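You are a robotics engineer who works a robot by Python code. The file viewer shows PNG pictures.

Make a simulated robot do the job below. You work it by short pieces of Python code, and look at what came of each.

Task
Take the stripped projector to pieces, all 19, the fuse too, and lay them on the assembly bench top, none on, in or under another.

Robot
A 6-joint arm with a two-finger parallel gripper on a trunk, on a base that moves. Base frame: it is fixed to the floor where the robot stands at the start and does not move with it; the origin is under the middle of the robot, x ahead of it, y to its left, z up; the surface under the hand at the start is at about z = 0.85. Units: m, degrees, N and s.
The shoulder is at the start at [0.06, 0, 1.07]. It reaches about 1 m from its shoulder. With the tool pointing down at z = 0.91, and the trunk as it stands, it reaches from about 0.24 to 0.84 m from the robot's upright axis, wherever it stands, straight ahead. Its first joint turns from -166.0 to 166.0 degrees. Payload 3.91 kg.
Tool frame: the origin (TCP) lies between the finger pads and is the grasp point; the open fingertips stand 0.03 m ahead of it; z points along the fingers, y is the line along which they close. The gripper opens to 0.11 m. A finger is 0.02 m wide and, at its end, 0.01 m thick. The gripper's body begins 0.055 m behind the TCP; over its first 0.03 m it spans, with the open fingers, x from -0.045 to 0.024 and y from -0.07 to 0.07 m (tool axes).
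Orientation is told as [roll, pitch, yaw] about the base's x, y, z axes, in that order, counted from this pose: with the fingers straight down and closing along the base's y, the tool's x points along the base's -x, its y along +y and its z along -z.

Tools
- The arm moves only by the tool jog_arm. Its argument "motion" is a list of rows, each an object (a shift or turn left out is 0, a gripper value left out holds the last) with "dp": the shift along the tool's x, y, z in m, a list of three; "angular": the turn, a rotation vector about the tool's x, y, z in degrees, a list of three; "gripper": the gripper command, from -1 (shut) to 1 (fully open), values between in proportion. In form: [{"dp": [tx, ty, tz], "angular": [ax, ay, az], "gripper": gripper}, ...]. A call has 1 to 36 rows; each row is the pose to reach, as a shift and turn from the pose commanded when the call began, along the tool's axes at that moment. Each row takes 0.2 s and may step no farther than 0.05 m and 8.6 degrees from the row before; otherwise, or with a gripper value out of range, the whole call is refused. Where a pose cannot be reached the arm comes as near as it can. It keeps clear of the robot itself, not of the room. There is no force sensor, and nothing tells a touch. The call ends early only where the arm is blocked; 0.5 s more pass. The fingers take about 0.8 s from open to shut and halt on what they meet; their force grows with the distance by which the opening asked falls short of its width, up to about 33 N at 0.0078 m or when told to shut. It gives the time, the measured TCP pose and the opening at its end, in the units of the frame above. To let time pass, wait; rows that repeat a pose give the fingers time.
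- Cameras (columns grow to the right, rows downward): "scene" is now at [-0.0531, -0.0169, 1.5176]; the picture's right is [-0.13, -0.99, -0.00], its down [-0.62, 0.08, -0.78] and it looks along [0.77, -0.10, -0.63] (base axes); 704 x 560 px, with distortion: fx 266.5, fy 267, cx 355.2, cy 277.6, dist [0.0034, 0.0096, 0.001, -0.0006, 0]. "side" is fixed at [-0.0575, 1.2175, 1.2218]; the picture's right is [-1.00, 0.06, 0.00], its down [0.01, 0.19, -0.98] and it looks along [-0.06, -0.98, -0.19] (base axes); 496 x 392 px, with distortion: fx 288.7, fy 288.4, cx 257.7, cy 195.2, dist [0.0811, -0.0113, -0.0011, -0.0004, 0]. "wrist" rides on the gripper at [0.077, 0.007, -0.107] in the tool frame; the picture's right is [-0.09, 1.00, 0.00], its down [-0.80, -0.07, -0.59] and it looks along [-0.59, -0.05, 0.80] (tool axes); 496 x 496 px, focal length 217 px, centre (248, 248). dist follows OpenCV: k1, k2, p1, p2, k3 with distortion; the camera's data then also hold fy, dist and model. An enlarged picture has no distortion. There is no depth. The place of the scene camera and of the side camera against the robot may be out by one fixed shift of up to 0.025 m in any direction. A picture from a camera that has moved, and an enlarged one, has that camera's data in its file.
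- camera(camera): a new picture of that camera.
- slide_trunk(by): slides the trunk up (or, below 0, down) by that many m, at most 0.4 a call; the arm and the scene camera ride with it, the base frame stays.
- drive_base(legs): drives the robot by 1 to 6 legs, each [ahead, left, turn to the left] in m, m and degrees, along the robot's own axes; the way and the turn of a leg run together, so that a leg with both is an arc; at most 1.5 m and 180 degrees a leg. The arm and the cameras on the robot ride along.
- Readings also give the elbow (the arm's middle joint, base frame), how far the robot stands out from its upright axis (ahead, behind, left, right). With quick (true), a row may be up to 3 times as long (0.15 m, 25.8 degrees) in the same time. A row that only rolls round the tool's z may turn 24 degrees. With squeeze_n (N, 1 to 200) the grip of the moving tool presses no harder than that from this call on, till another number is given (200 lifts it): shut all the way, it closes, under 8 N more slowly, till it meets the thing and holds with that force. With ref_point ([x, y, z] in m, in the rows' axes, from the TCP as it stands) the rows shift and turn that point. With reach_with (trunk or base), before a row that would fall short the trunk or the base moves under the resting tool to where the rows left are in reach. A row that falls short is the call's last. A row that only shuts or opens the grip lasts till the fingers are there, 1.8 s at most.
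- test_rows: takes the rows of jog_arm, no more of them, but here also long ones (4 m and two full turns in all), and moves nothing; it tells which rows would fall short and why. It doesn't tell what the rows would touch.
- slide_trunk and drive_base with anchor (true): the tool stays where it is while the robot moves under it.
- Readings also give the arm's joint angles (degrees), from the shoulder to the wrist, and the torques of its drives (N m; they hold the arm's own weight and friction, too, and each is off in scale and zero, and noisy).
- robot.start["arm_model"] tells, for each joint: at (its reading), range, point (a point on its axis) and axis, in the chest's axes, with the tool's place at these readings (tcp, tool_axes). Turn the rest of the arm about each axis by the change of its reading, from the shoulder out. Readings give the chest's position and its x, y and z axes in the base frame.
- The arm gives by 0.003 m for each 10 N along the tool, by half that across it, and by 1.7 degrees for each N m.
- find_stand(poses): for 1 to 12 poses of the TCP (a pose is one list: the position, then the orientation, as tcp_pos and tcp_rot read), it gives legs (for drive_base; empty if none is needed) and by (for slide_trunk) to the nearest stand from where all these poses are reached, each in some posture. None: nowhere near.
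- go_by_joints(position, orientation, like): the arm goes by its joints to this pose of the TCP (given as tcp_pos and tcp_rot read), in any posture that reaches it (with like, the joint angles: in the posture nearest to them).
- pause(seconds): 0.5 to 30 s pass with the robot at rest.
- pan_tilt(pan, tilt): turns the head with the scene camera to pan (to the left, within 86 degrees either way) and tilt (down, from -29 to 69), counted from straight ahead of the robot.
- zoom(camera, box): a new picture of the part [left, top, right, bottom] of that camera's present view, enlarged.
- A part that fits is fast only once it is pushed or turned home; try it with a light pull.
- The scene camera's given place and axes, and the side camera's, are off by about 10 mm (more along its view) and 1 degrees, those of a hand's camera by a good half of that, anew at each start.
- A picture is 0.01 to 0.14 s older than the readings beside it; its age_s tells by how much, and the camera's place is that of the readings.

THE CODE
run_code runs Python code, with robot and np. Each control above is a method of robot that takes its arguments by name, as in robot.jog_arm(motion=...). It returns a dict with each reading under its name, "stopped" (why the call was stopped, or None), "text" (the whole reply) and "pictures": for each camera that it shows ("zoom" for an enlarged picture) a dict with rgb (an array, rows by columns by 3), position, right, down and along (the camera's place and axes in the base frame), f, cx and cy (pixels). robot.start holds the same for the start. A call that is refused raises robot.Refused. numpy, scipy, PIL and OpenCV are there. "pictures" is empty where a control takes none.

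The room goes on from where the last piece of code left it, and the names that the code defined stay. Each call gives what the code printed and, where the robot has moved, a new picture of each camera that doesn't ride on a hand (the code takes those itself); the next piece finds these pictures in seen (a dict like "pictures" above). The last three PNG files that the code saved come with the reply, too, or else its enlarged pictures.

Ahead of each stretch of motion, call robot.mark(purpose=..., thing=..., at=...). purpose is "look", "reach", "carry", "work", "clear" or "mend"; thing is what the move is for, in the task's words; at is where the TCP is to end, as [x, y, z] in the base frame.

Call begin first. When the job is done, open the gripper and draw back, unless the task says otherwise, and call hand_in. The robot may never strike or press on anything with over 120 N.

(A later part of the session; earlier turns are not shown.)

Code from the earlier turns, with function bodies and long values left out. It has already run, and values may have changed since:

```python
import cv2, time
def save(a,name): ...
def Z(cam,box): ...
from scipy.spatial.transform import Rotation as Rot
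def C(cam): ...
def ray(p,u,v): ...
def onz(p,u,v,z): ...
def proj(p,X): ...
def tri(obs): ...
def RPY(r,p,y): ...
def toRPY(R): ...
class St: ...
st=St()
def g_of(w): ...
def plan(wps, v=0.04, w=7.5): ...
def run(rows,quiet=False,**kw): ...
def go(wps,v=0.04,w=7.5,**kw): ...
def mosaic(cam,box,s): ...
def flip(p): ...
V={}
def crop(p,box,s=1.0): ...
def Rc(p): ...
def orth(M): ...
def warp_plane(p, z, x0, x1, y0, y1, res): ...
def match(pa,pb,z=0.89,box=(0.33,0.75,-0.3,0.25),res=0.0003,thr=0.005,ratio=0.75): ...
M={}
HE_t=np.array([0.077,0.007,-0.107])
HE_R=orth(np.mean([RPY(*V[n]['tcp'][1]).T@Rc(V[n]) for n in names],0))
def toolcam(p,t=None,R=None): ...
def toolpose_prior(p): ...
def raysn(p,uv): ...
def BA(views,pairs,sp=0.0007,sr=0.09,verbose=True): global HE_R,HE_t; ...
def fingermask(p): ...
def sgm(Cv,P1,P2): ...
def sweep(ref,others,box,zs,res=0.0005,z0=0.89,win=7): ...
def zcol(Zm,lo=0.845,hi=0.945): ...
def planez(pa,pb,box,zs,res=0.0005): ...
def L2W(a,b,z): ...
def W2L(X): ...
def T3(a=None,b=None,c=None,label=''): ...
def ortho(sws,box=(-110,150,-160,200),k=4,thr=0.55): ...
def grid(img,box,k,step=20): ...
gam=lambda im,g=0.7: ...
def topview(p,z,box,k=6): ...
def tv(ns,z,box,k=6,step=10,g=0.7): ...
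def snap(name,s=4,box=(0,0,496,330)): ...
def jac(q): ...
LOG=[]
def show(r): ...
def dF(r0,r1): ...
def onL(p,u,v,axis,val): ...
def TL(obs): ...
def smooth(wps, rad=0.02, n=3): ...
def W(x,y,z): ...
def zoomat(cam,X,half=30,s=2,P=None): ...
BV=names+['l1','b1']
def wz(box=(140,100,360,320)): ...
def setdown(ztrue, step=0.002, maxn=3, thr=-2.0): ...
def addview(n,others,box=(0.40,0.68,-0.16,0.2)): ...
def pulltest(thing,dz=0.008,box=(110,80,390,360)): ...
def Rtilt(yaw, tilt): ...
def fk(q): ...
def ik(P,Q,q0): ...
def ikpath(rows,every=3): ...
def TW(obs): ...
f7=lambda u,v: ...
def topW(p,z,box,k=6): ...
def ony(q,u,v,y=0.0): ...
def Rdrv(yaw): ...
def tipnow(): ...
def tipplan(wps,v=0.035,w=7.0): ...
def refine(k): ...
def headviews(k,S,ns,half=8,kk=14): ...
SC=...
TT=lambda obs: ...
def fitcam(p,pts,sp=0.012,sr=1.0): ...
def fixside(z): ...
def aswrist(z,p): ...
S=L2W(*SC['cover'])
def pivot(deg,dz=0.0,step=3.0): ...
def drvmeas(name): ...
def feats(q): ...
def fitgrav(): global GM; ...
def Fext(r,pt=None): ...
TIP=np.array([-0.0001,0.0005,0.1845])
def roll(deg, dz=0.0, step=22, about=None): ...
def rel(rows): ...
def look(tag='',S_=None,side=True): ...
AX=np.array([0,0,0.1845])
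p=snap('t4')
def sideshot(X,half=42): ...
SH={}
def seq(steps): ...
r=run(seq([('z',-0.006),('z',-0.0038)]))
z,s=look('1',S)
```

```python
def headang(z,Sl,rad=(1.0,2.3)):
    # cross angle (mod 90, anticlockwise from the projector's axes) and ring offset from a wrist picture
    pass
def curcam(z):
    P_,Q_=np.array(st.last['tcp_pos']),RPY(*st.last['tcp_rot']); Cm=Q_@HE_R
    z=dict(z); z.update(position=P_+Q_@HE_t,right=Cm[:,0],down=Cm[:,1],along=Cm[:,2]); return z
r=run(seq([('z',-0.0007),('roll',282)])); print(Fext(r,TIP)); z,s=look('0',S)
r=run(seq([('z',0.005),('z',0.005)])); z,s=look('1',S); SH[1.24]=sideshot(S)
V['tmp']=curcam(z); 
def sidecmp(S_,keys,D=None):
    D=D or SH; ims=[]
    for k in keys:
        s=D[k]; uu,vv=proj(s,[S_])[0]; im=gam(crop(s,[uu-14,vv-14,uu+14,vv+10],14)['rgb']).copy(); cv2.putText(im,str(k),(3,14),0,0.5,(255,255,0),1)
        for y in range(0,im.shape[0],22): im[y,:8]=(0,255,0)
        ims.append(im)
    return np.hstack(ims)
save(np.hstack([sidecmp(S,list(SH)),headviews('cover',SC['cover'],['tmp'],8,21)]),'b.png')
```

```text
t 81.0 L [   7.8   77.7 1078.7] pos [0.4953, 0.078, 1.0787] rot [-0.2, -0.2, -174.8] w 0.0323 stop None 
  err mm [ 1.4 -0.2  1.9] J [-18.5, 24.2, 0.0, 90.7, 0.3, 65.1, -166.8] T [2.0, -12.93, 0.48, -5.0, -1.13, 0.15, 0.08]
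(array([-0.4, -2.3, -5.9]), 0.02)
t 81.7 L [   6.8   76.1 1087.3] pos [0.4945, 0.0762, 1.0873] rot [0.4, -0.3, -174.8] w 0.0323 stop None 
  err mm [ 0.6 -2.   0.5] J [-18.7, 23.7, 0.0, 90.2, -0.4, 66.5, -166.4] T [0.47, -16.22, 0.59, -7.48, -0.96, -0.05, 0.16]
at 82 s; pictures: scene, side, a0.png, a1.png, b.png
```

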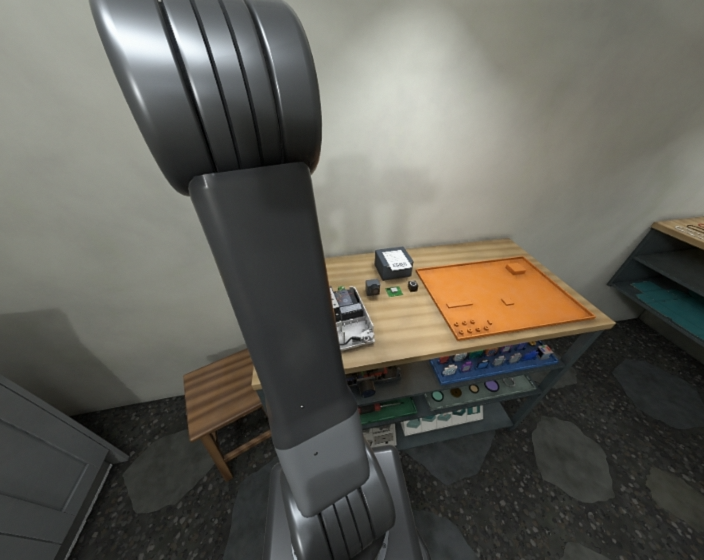

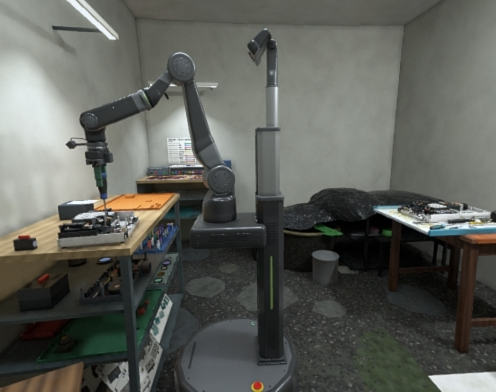

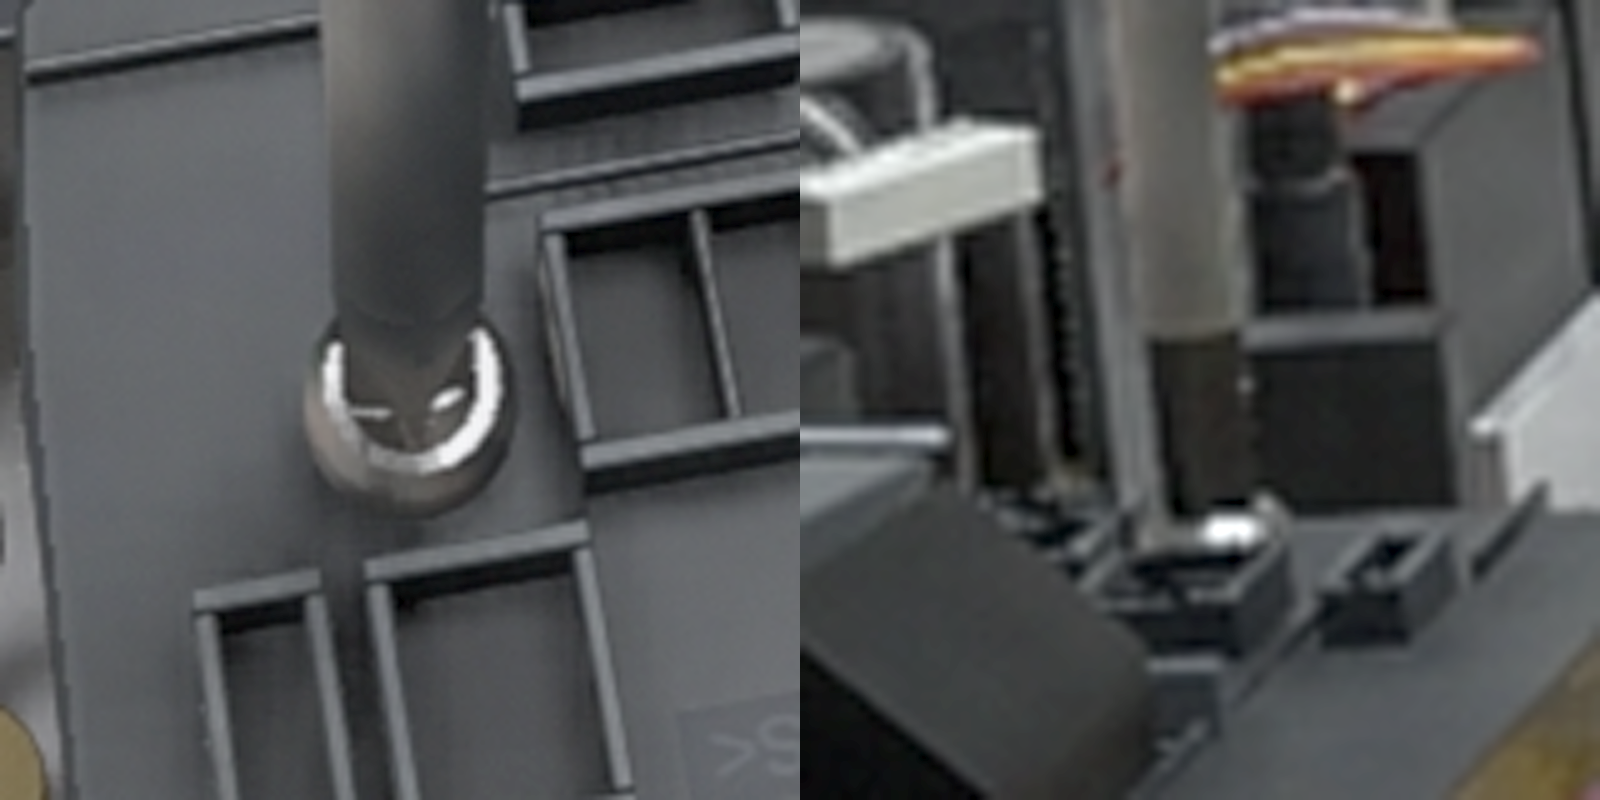

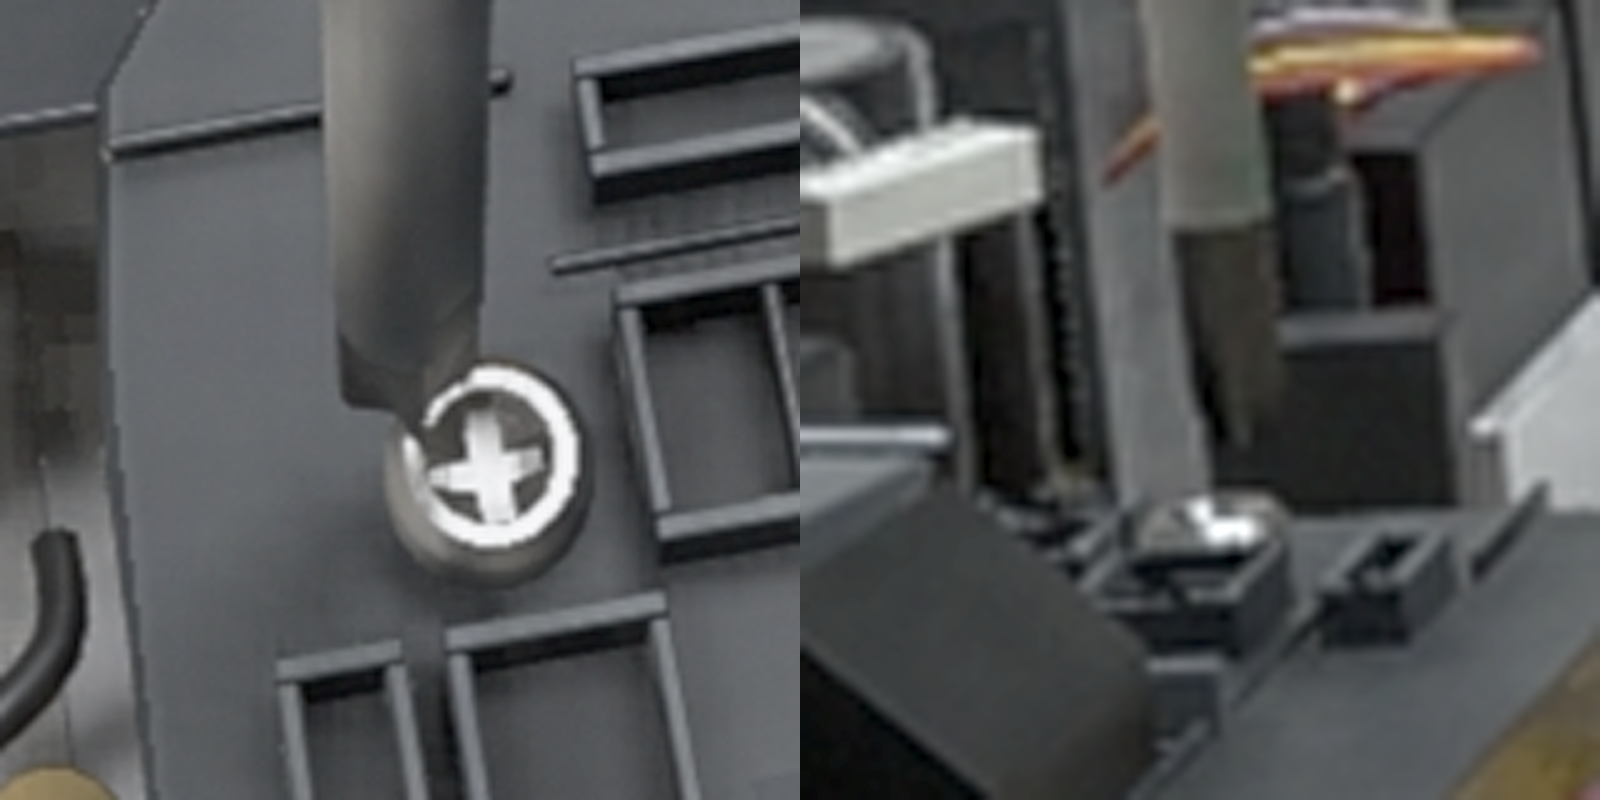

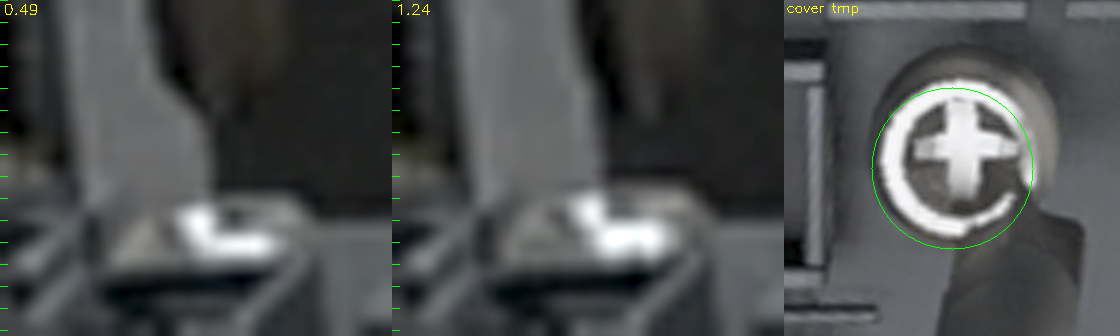

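```python
z,s=look('1',S)
print(toRPY(st.R),st.p,W2L(tipnow()))
for r_ in LOG[-9:]:
    P_,Q_=np.array(r_['tcp_pos']),RPY(*r_['tcp_rot']); f_=fk(r_['joint angles']); print(r_['time_s'],W2L(P_+Q_@TIP).round(1),W2L(f_[0]+f_[1]@TIP).round(1),r_['joint angles'],Fext(r_,TIP))
```

```text
[   0.0614   -0.3542 -174.2838] [0.4939 0.0782 1.0868] [  5.2208  77.5282 902.3297]
69.5 [  4.6  78.4 894.7] [  6.4  78.8 894.6] [-18.7, 24.4, 0.0, 90.7, 0.0, 65.1, 21.0] (array([-0.6, -1. , -5.3]), -0.02)
70.1 [  4.7  78.2 894.7] [  6.3  78.7 894.7] [-18.6, 24.3, 0.0, 90.8, 0.1, 65.0, 21.2] (array([-0.5, -0.5, -6. ]), 0.11)
72.9 [  5.1  78.  895.1] [  6.6  78.5 895.8] [-18.7, 24.3, 0.0, 90.6, 0.1, 65.2, -158.6] (array([-0.4, -1.4, -2. ]), -0.04)
73.5 [  5.1  78.3 895.1] [  7.1  78.3 895.8] [-18.5, 24.2, 0.0, 90.7, 0.3, 65.0, -166.8] (array([-0.7, -1.6, -1.6]), 0.02)
74.2 [  6.8  76.8 903. ] [  6.4  78.  904.3] [-18.8, 23.7, 0.0, 89.9, -0.1, 66.6, -166.3] (array([-0.4, -0.6, -0.3]), 0.08)
77.1 [  7.5  76.9 902.6] [  6.9  76.9 903.5] [-18.7, 23.9, 0.0, 89.8, -0.2, 66.7, 115.2] (array([-0. , -0.3,  1.1]), -0.07)
77.8 [  7.4  78.8 894.5] [  6.7  78.5 895.3] [-18.5, 24.2, 0.0, 90.8, 0.3, 65.0, 114.8] (array([-0.8, -1.5, -2.3]), -0.02)
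81.0 [  7.1  77.9 894.2] [  6.4  78.2 895.8] [-18.5, 24.2, 0.0, 90.7, 0.3, 65.1, -166.8] (array([-0.4, -2.3, -5.9]), 0.02)
81.7 [  5.6  74.4 902.8] [  4.5  75.  903. ] [-18.7, 23.7, 0.0, 90.2, -0.4, 66.5, -166.4] (array([-0.5, -0.2,  1.6]), 0.08)
at 82 s; pictures: a1.png
```

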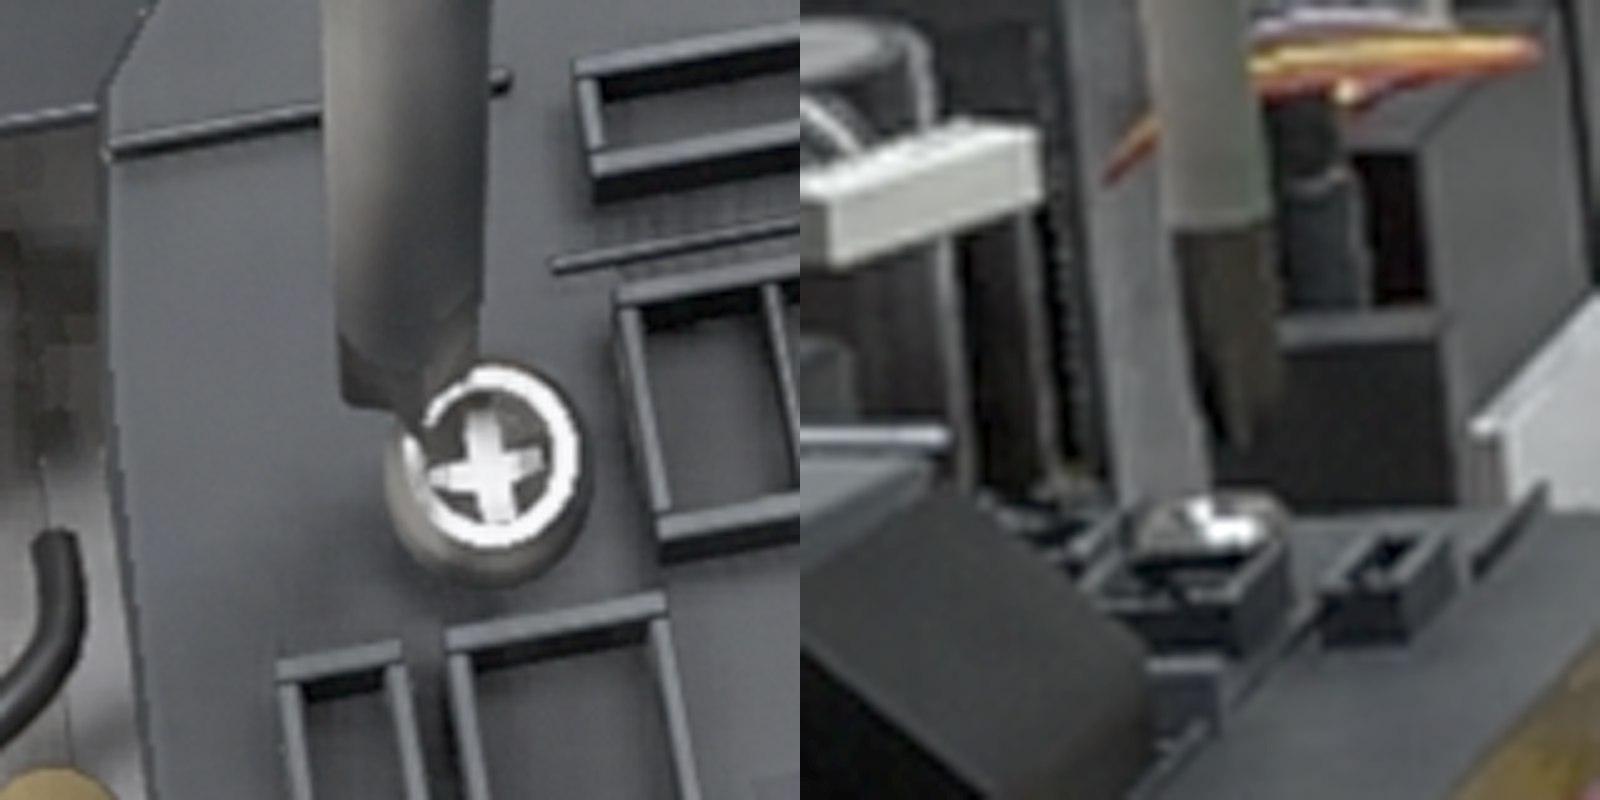

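```python
def tipshot():
    u,v=proj(toolcam(V['t1']),[TIP])[0]/4; u,v=496-u,330-v
    return toolcam(flip(Z('wrist',[u-41.5,v-41.5,u+41.5,v+41.5])))
def ringfind(z,zt,rng=6.0,k=10,c0=(0,0)):
    # top view in the tool frame at depth zt; rows = tool +x, columns = tool -y
    h=int((rng+6)*k); g=(np.arange(2*h+1)-h)/k/1000
    X,Y=np.meshgrid(g+c0[0],-g+c0[1],indexing='ij'); uv=proj(z,np.stack([X.ravel(),Y.ravel(),np.full(X.size,zt)],1)).astype(np.float32)
    im=cv2.remap(z['rgb'],uv[:,0].reshape(X.shape),uv[:,1].reshape(X.shape),cv2.INTER_CUBIC)
    G=cv2.GaussianBlur(np.log(cv2.cvtColor(im,cv2.COLOR_RGB2GRAY).astype(np.float32)+10),(0,0),1.2)
    # mask the driver
    mk=np.ones(G.shape,np.float32); o=z['position']
    for t in np.arange(0.0005,0.06,0.001):
        Pt=TIP-[0,0,t]; c=o+(Pt-o)*(zt-o[2])/(Pt[2]-o[2])
        if Pt[2]<zt+0.0005: cv2.circle(mk,(int(h-(c[1]-c0[1])*1000*k),int(h+(c[0]-c0[0])*1000*k)),int((min(3.0,1.2+t*1000)+0.3)*k),0,-1)
    th=np.linspace(0,2*np.pi,48,endpoint=False); n=int(rng*k); sl=lambda A,r,t:A[h+int(round(r*k*np.sin(t)))-n:h+int(round(r*k*np.sin(t)))+n+1,h+int(round(r*k*np.cos(t)))-n:h+int(round(r*k*np.cos(t)))+n+1]
    sc=0;wt=0
    for t in th:
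        m=sl(mk,3.3,t); ring=sl(G,3.3,t)
        sc=sc+m*(np.clip(ring-sl(G,2.6,t),-0.15,0.35)+0.5*np.clip(ring-sl(G,4.0,t),-0.1,0.3)+0.3*np.clip(ring-sl(G,5.0,t),-0.1,0.3)); wt=wt+m
    sc=cv2.GaussianBlur((sc/(wt+10)).astype(np.float32),(0,0),1.0); i,j=np.unravel_index(sc.argmax(),sc.shape)
    vis=gam(im).copy(); cv2.circle(vis,(h+j-n,h+i-n),int(3.9*k),(0,255,0),1); cv2.drawMarker(vis,(int(h-(TIP[1]-c0[1])*1000*k),int(h+(TIP[0]-c0[0])*1000*k)),(255,0,0),0,8)
    return np.array([(i-n)/k/1000+c0[0],-(j-n)/k/1000+c0[1]]),float(sc.max()),vis
c,sc,vis=ringfind(tipshot(),0.1817+0.0075); print(c,sc,st.R@np.array([c[0]-TIP[0],c[1]-TIP[1],0]))
save(cv2.resize(vis,None,fx=2,fy=2),'a.png')
```

```text
[ 0.001  -0.0031] 0.4252806305885315 [ 0.0007  0.0037 -0.    ]
at 82 s; pictures: a.png
```

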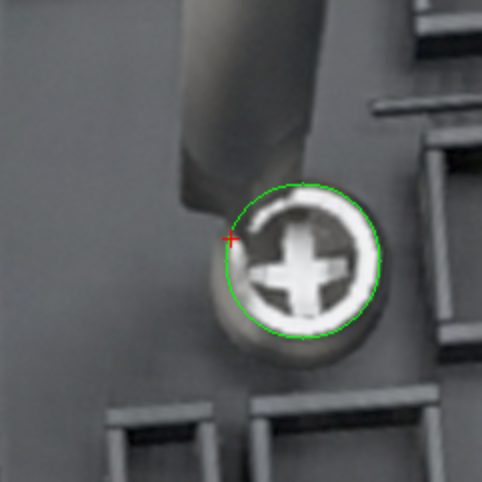

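```python
TIP=np.array([0.0,0.0002,0.1845]); ZR=0.1817
class K: pass
K.vis=[]; K.zeng=1.0768+0.0005; K.turns=1.24; K.S=S; K.lift=0.009
def lab(im,t):
    im=im.copy(); cv2.putText(im,t,(2,12),0,0.42,(255,255,0),1,cv2.LINE_AA); return im
def hover_off():
    gap=st.p[2]-K.zeng-0.0013
    z=tipshot(); c,sc,vis=ringfind(z,ZR+gap); K.vis.append(lab(vis,'up %.2f'%K.turns))
    return st.R@np.array([c[0]-TIP[0],c[1]-TIP[1],0]),sc
def enter_turn(deg=282,gain=0.8):
    d,sc=hover_off(); d[2]=0
    print(' off',(d*1000).round(1)[:2],'score %.2f'%sc,end=' ')
    if sc<0.12 or np.linalg.norm(d)>0.0055: print('UNSURE'); return False
    if np.linalg.norm(d)<0.0006: d*=0
    d*=gain; h=st.p[2]-K.zeng
    steps=[('d',d+[0,0,-(h-0.0055)*0.5]),('z',-(h-0.0055)*0.5-0.0015),('z',-0.004)] if np.linalg.norm(d)>0.0012 else [('d',d+[0,0,-(h-0.0045)]),('z',-0.0045)]
    r=run(seq(steps+[('roll',deg)]),quiet=True); F,tq=Fext(r,TIP)
    c,sc,vis=ringfind(tipshot(),ZR,rng=6); e=c-TIP[:2]; K.vis.append(lab(vis,'in F%.1f'%F[2]))
    print('| in',(e*1000).round(1),'F',F,'tq',tq,'z',r['tcp_pos'][2],'J7',r['joint angles'][6],'w',r['grip_width'])
    if r['stopped'] or np.linalg.norm(e)>0.0016: print('NOT SEATED?'); return False
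    K.turns+=(deg-12)/360; K.zeng+=0.0007*(deg-12)/360; K.F=F; return True
def lift_back(deg=282,shift=(0,0,0)):
    h=K.zeng+K.lift-st.p[2]
    r=run(seq([('z',h*0.55),('d',np.array(shift)+[0,0,h*0.45])]+([('roll',-deg)] if deg else [])),quiet=True)
    SH[round(K.turns,2)]=sideshot(K.S); return r
def sheet(name='a.png',n=8):
    v=K.vis+[np.zeros_like(K.vis[0])]*(-len(K.vis)%n); save(np.vstack([np.hstack(v[i:i+n]) for i in range(0,len(v),n)]),name); K.vis=[]
r=run(seq([('d',[0.0004,0.0026,0]),('roll',-282)]),quiet=True)
for i in range(2):
    if not enter_turn(): break
    lift_back()
d,sc=hover_off(); print(d,sc)
sheet(n=5); save(sidecmp(S,list(SH)),'b.png')
```

```text
off [-1.1 -1.7] score 0.34 | in [0.2 0. ] F [-1.4 -0.3 -5.1] tq -0.08 z 1.0806 J7 -166.3 w 0.0323
 off [ 1.7 -0.8] score 0.36 | in [0.2 0.1] F [-0.2 -1.3 -5.2] tq 0.08 z 1.0814 J7 -166.6 w 0.0323
[ 0.0001  0.0004 -0.    ] 0.3588206171989441
at 98 s; pictures: scene, side, a.png, b.png
```

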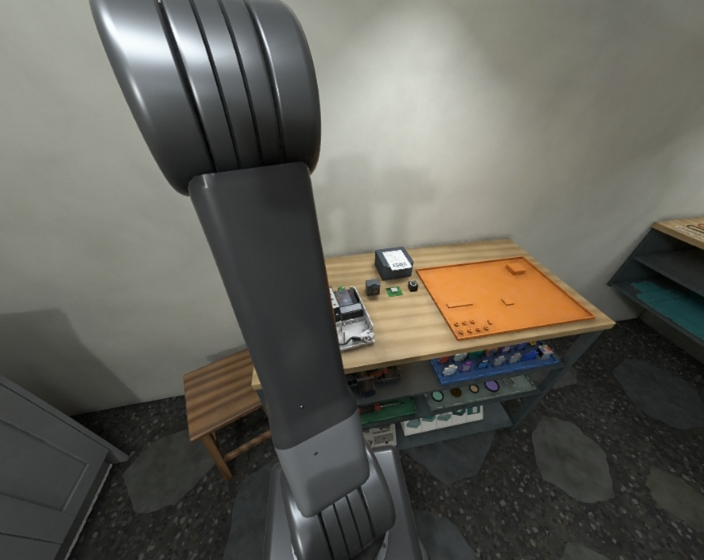

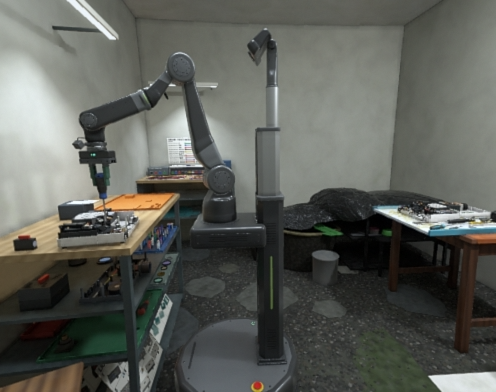

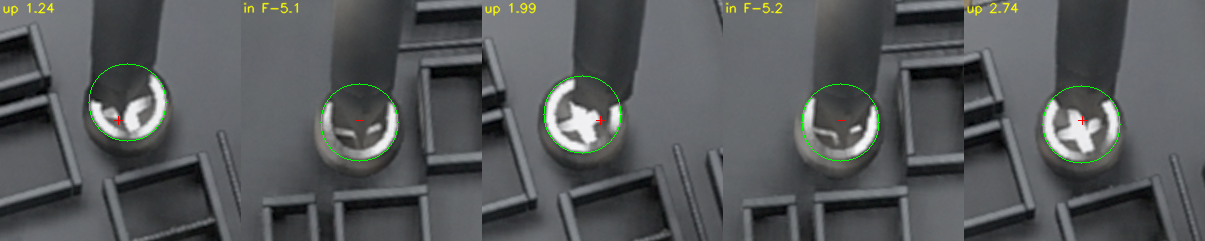

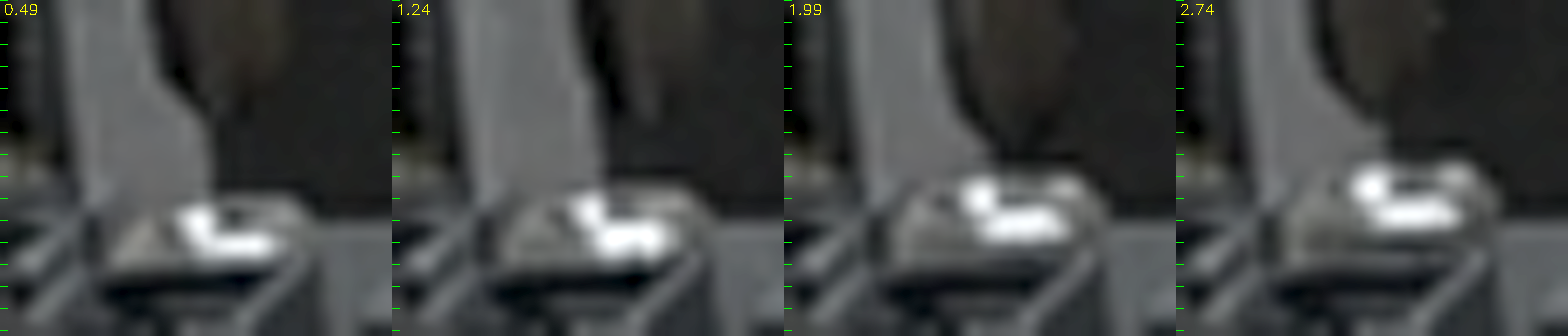

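```python
def headrise(s,S_):
    uu,vv=proj(s,[S_])[0]; im=crop(s,[uu-7,vv-12,uu+9,vv+5],8)['rgb'].astype(float).mean(2)
    w=np.clip(im-150,0,None); y=(w.sum(1)@np.arange(im.shape[0]))/max(w.sum(),1); return y/8/1.55
K.lift=0.010
for k_ in SH: print(k_,round(headrise(SH[k_],S),2))
for i in range(3):
    y0=headrise(SH[round(K.turns,2)],S)
    if not enter_turn(): break
    lift_back(); y1=headrise(SH[round(K.turns,2)],S); print('  turns %.2f rise %.2f'%(K.turns,y0-y1))
    if not 0.25<y0-y1<0.9: break
d,sc=hover_off(); print(d,sc)
sheet(n=7); save(sidecmp(S,list(SH)[-4:]),'b.png')
```

```text
0.49 9.59
1.24 9.37
1.99 8.67
2.74 8.13
 off [0.1 0.4] score 0.36 | in [0.3 0.1] F [-0.5 -0.8 -5.1] tq 0.08 z 1.0824 J7 -166.7 w 0.0323
  turns 3.49 rise 0.04
[ 0.0004  0.0007 -0.    ] 0.3820062577724457
at 105 s; pictures: scene, side, a.png, b.png
```

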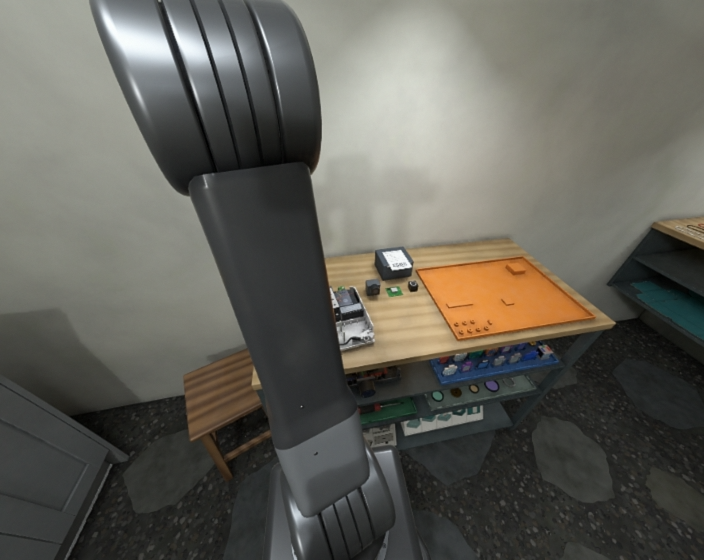

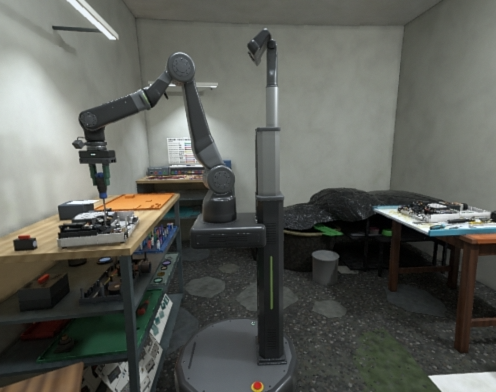

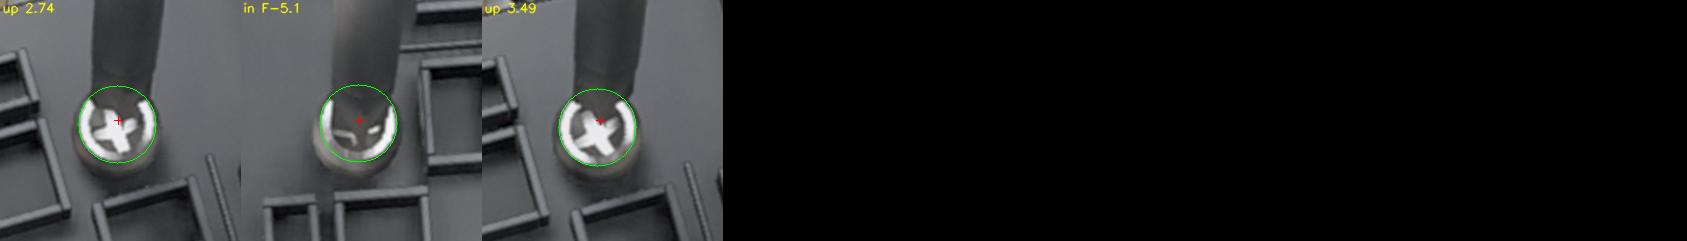

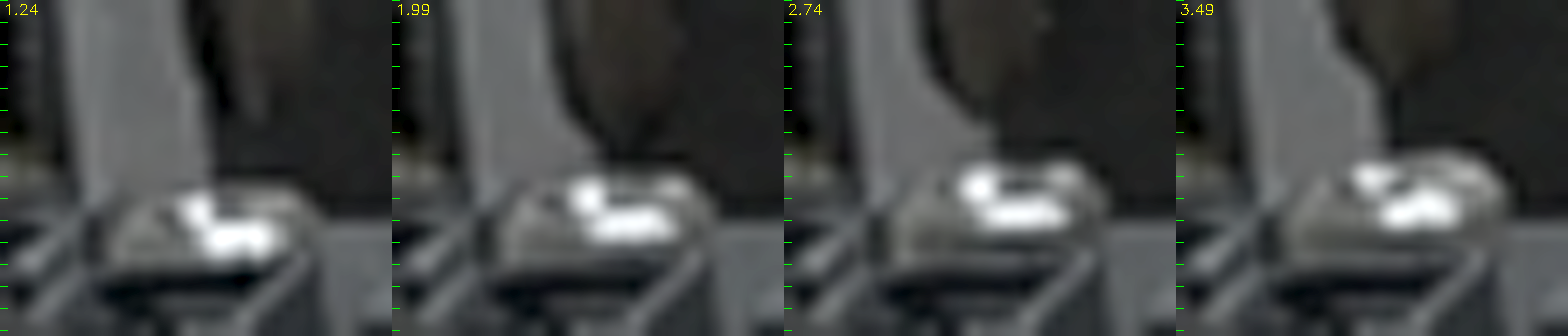

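```python
z,s=look('1',S)
def silh(s,S_):
    uu,vv=proj(s,[S_])[0]; return crop(s,[uu-14,vv-14,uu+14,vv+10],10)['rgb'].astype(float).mean(2)
ks=list(SH); ims=[]
for a_,b_ in zip(ks[1:-1],ks[2:]):
    A,B=silh(SH[a_],S),silh(SH[b_],S); ims.append(np.stack([A,B,B],-1))
save(gam(cv2.resize(np.hstack(ims).astype(np.uint8),None,fx=2,fy=2),0.6),'b.png')
```

```text
at 105 s; pictures: a1.png, b.png
```

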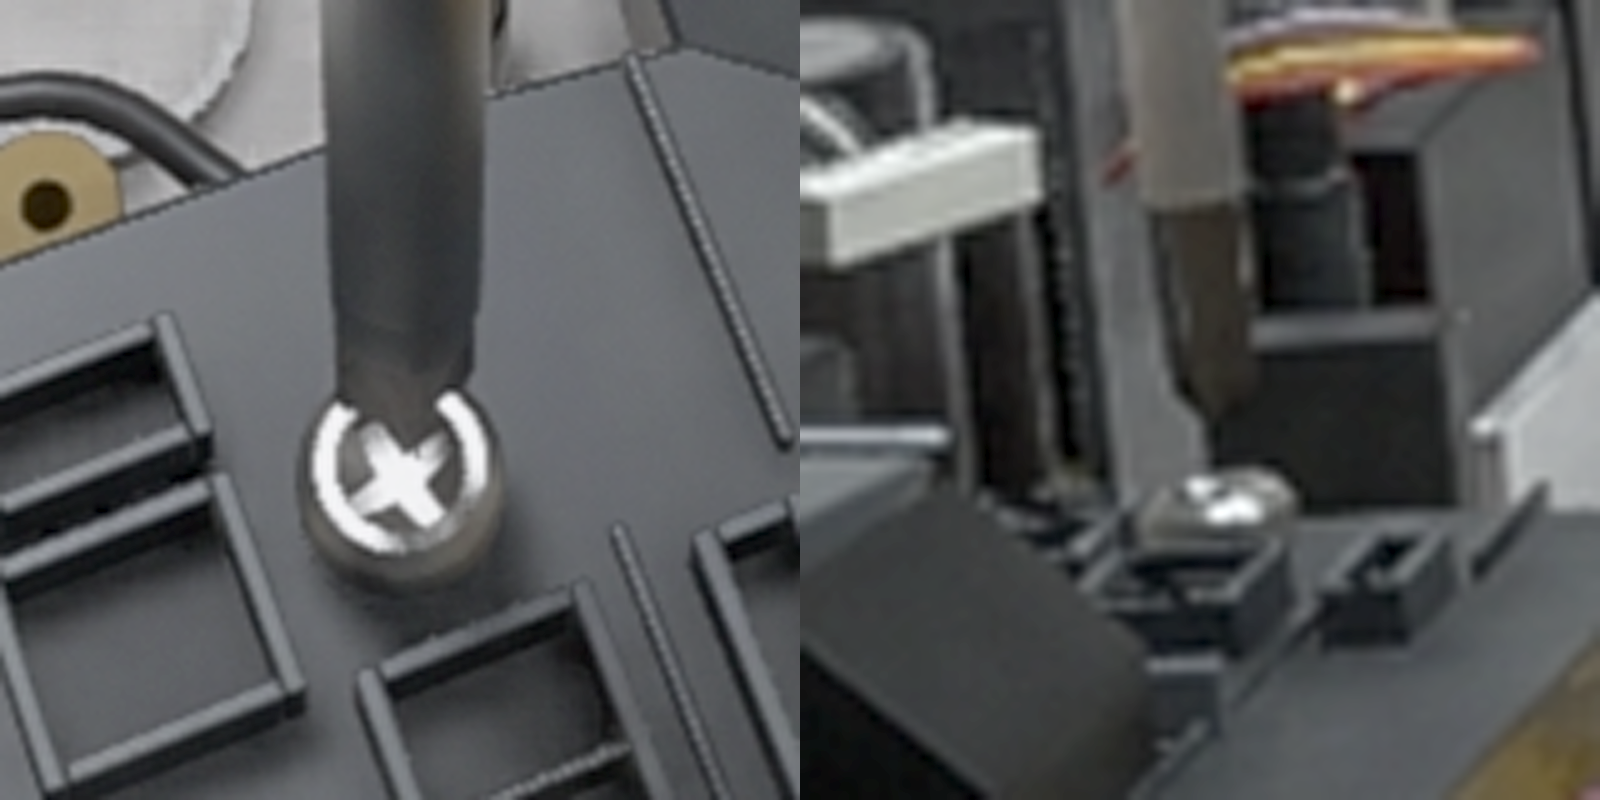

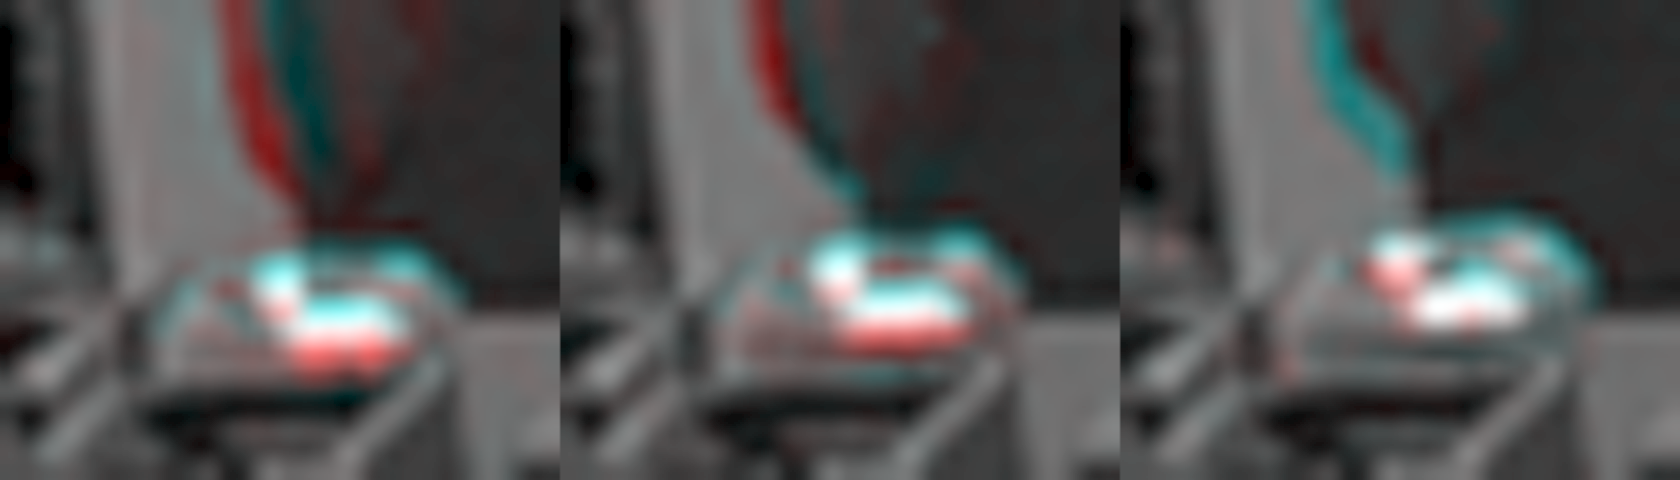

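```python
K.cur='cover'; K.done={'cover':3.49}
def goto_screw(k,zclear,thing):
    S_=L2W(*SC[k]); d=S_-L2W(*SC[K.cur]); K.S=S_; K.zeng=S_[2]+0.1793; K.turns=0; SH.clear()
    yaw=toRPY(st.R)[2]; dy=(-92.5-yaw+180)%360-180
    if st.last['joint angles'][6]-dy<0: dy-=360
    top=max(zclear+0.1845,st.p[2]); dest=W(st.p[0]+d[0],st.p[1]+d[1],K.zeng+K.lift)
    robot.mark(purpose='reach',thing=thing,at=[float(x) for x in dest])
    wps=[W(st.p[0],st.p[1],top),W(dest[0],dest[1],top),dest]; pts=[]; p=st.p.copy()
    for i,w_ in enumerate(wps):
        L=np.linalg.norm(w_-p); n=int(np.ceil(L/(0.02 if i==1 else 0.014))) if L>1e-4 else 0
        pts+=[(p+(w_-p)*j/n,i) for j in range(1,n+1)]; p=w_
    m=sum(1 for _,i in pts if i>0)
    while abs(dy)/m>23.5:
        idx=[j for j,(q_,i) in enumerate(pts) if i==1]; a_=wps[0]; n=len(idx)+1
        pts=[x for x in pts if x[1]==0]+[(a_+(wps[1]-a_)*j/n,1) for j in range(1,n+1)]+[x for x in pts if x[1]==2]; m+=1
    rows=[]; j=0
    for q_,i in pts:
        j+=i>0; rows.append((q_,st.R@Rot.from_euler('z',-dy*j/m,degrees=True).as_matrix(),-1))
    r=run(rows,quiet=True,**({'quick':True} if abs(dy)/m>8 else {})); K.cur=k; K.thing=thing; SH[0]=sideshot(S_)
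    print(k,'J',r['joint angles'],r['tcp_rot']); return r
def unscrew(total=3.35):
    robot.mark(purpose='work',thing=K.thing,at=[float(st.p[0]),float(st.p[1]),float(K.zeng)])
    while K.turns<total-0.02:
        deg=min(st.last['joint angles'][6]+166,(total-K.turns)*360+12)
        if not enter_turn(deg): return False
        lift_back(282 if K.turns<total-0.02 else 0)
    hover_off(); K.done[K.cur]=K.turns; return True
goto_screw('duct',0.905,'screw of the nozzle duct')
d,sc=hover_off(); print(d,sc); z,s=look('1',K.S); sheet('b.png',2)
```

```text
duct J [-15.6, 23.5, 0.0, 92.7, -0.5, 64.6, 108.9] [-0.6, -0.7, -92.9]
[ 0.      0.0004 -0.    ] 0.3508056104183197
at 106 s; pictures: scene, side, a1.png, b.png
```

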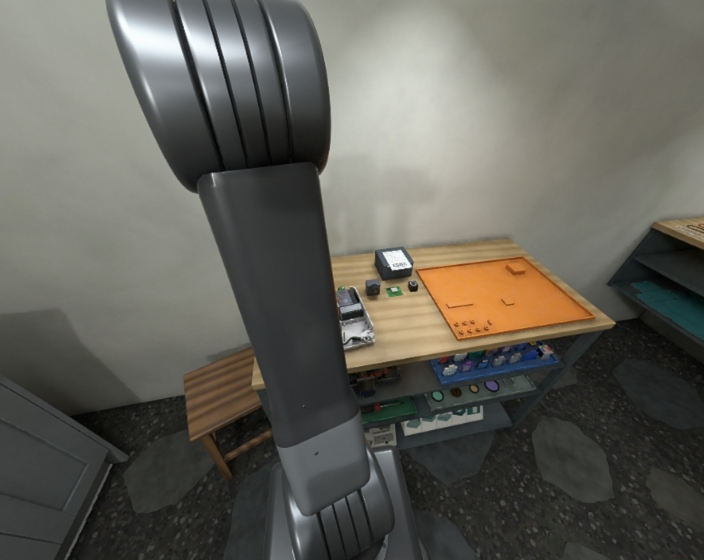

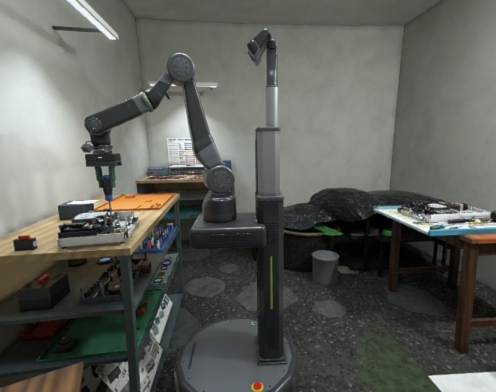

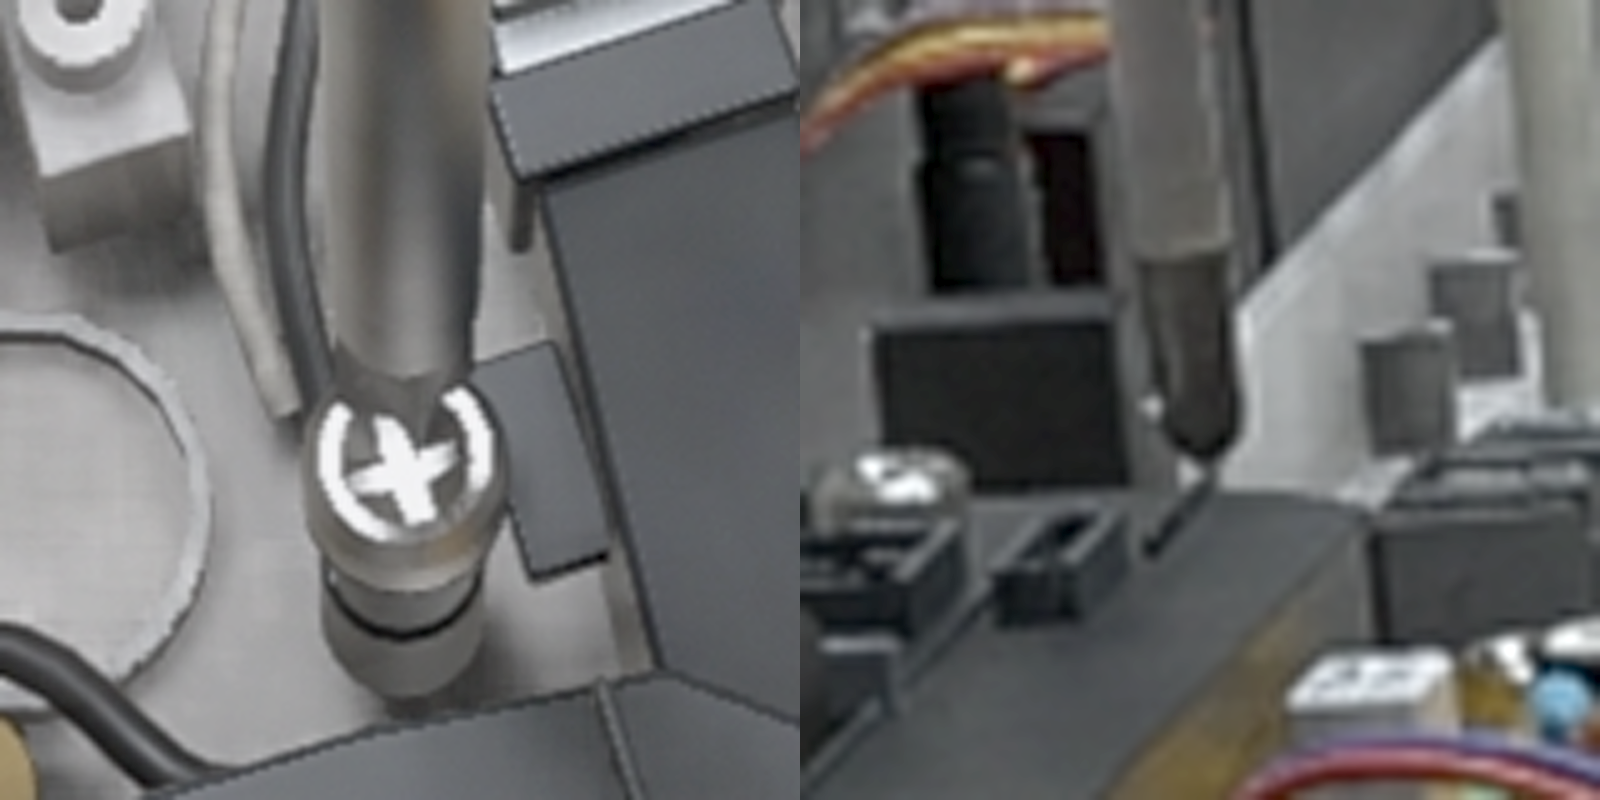

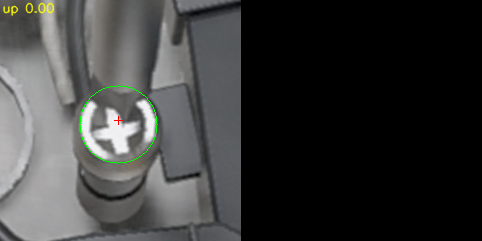

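```python
ok=unscrew(); print(ok,K.turns); sheet(n=6); show(st.last)
z,s=look('1',K.S,side=False)
```

```text
off [0.  0.4] score 0.35 | in [0.3 0. ] F [ 0.1 -1.6 -5.5] tq -0.01 z 1.0693 J7 -166.4 w 0.0323
 off [-0.1  0.5] score 0.38 | in [0.5 0.1] F [-0.5 -0.8 -6.6] tq -0.06 z 1.0695 J7 -165.7 w 0.0322
 off [0.4 1. ] score 0.38 | in [0.5 0. ] F [ 0.1 -0.3 -5.4] tq -0.05 z 1.071 J7 -165.6 w 0.0322
 off [ 1.2 -0.6] score 0.38 | in [0.5 0. ] F [ 0.3 -0.7 -8.1] tq -0.0 z 1.0711 J7 -165.5 w 0.0322
 off [-0.4 -0.1] score 0.33 | in [ 0.6 -0.1] F [  0.5  -0.4 -10. ] tq -0.01 z 1.0718 J7 -29.4 w 0.0322
True 3.35
t 135.4 L [  -3.8   51.4 1079.3] pos [0.488, 0.0501, 1.0793] rot [0.1, 0.5, 44.9] w 0.0322 stop None 
  err mm [-0.  -0.1  1.3] J [-15.3, 23.1, 0.0, 92.5, -0.1, 64.8, -29.5] T [1.06, -14.66, 0.34, -8.15, -0.9, 0.03, 0.02]
at 135 s; pictures: scene, side, a.png, a1.png
```

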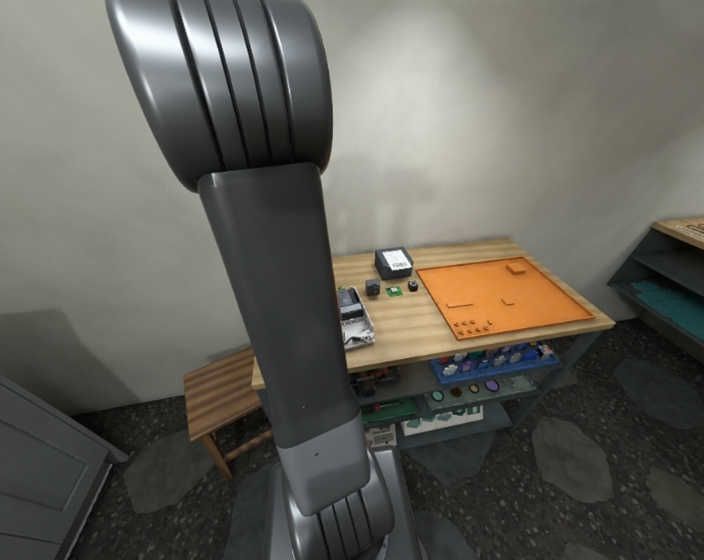

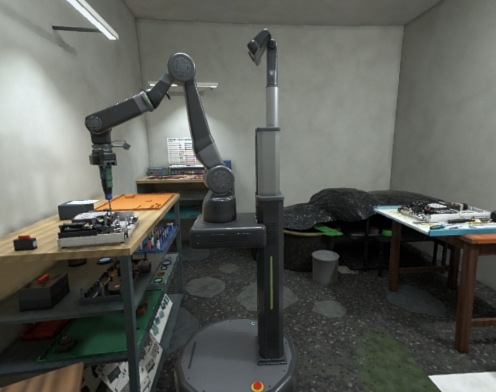

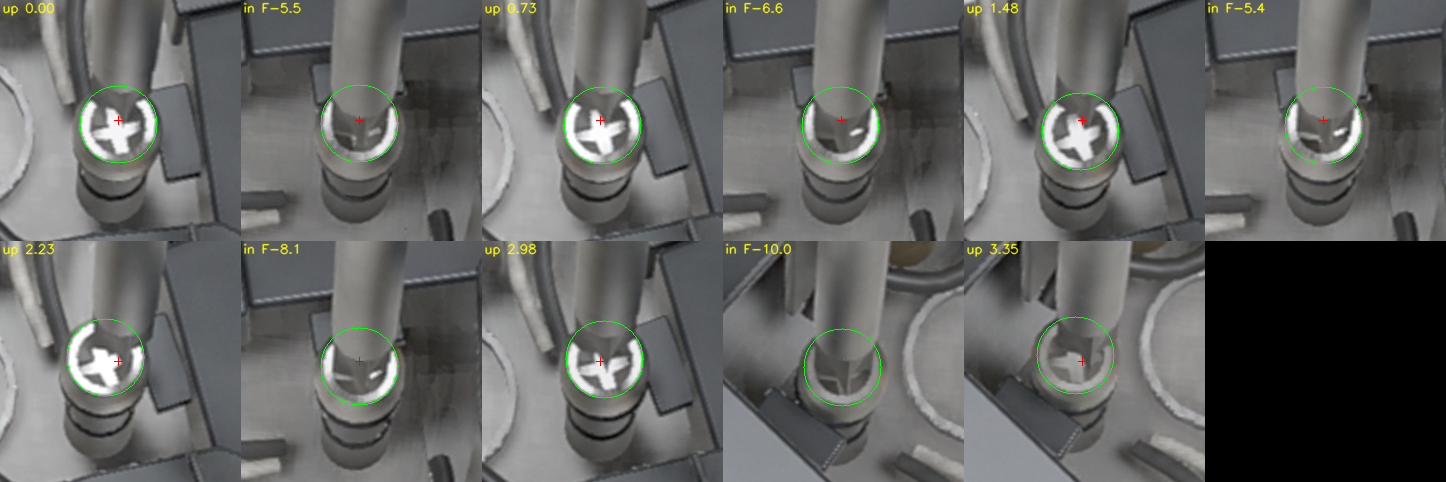

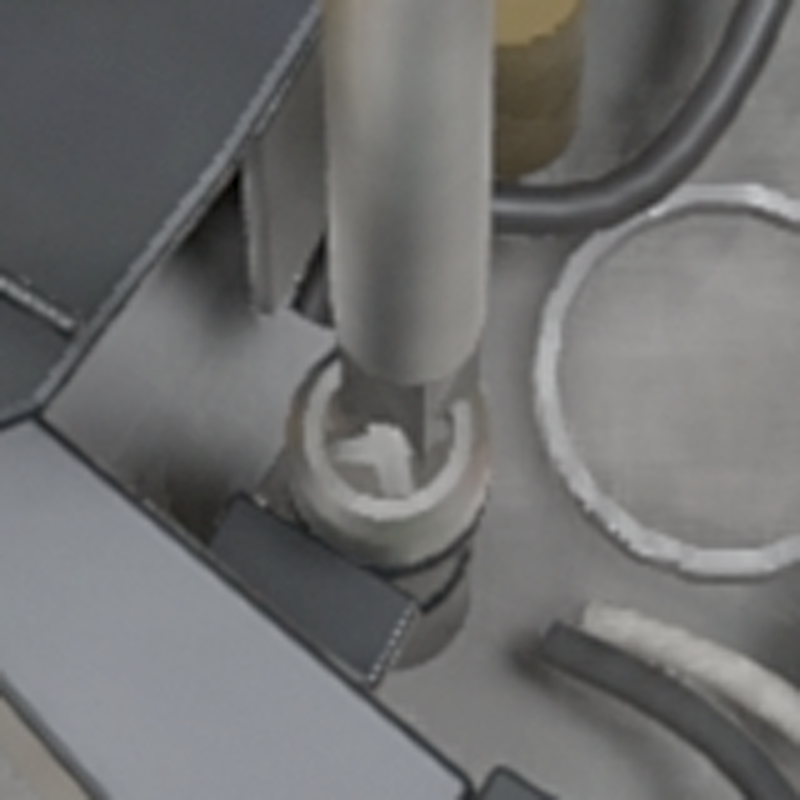

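```python
TIP=np.array([0.0005,0.0001,0.1845])
goto_screw('psu',0.929,'screw of the power unit'); K.zeng+=0.0005
d,sc=hover_off(); print(d,sc); z,s=look('1',K.S)
if sc>0.2 and np.linalg.norm(d)<0.003:
    ok=unscrew(); print(ok,K.turns); show(st.last)
sheet('b.png',6); save(sidecmp(K.S,list(SH)[-5:]),'c.png')
```

```text
psu J [-8.4, 25.2, 0.0, 84.8, -0.4, 70.6, 101.6] [-0.6, -0.5, -92.9]
[ 0.001   0.0003 -0.    ] 0.3040074408054352
 off [1.  0.3] score 0.30 | in [0.2 0. ] F [ 0.8 -1.5 -7.4] tq 0.05 z 1.0977 J7 -166.6 w 0.0322
 off [0. 0.] score 0.35 | in [-0.1 -0.2] F [ 0.1 -1.  -4.1] tq -0.07 z 1.0996 J7 -166.2 w 0.0322
 off [-0.4  1.5] score 0.37 | in [-0.4 -0.2] F [ 0.3  0.3 -5.3] tq 0.07 z 1.1007 J7 -165.7 w 0.0322
 off [-0.6 -1.4] score 0.33 | in [-0.1 -0.2] F [-0.1 -1.  -7.8] tq -0.01 z 1.1009 J7 -166.4 w 0.0322
 off [-0.8 -0.4] score 0.33 | in [ 0.  -0.2] F [ 0.3 -1.2 -6.1] tq 0.01 z 1.0993 J7 -37.1 w 0.0322
True 3.35
t 167.3 L [  20.5   -4.4 1108.5] pos [0.5209, -0.0011, 1.1085] rot [0.1, 0.2, 45.1] w 0.0322 stop None 
  err mm [-2.1 -2.5  0.7] J [-8.0, 24.7, 0.0, 84.8, -0.1, 70.8, -37.1] T [1.26, -16.09, 0.55, -8.17, -1.09, 0.04, 0.06]
at 167 s; pictures: scene, side, a1.png, b.png, c.png
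```

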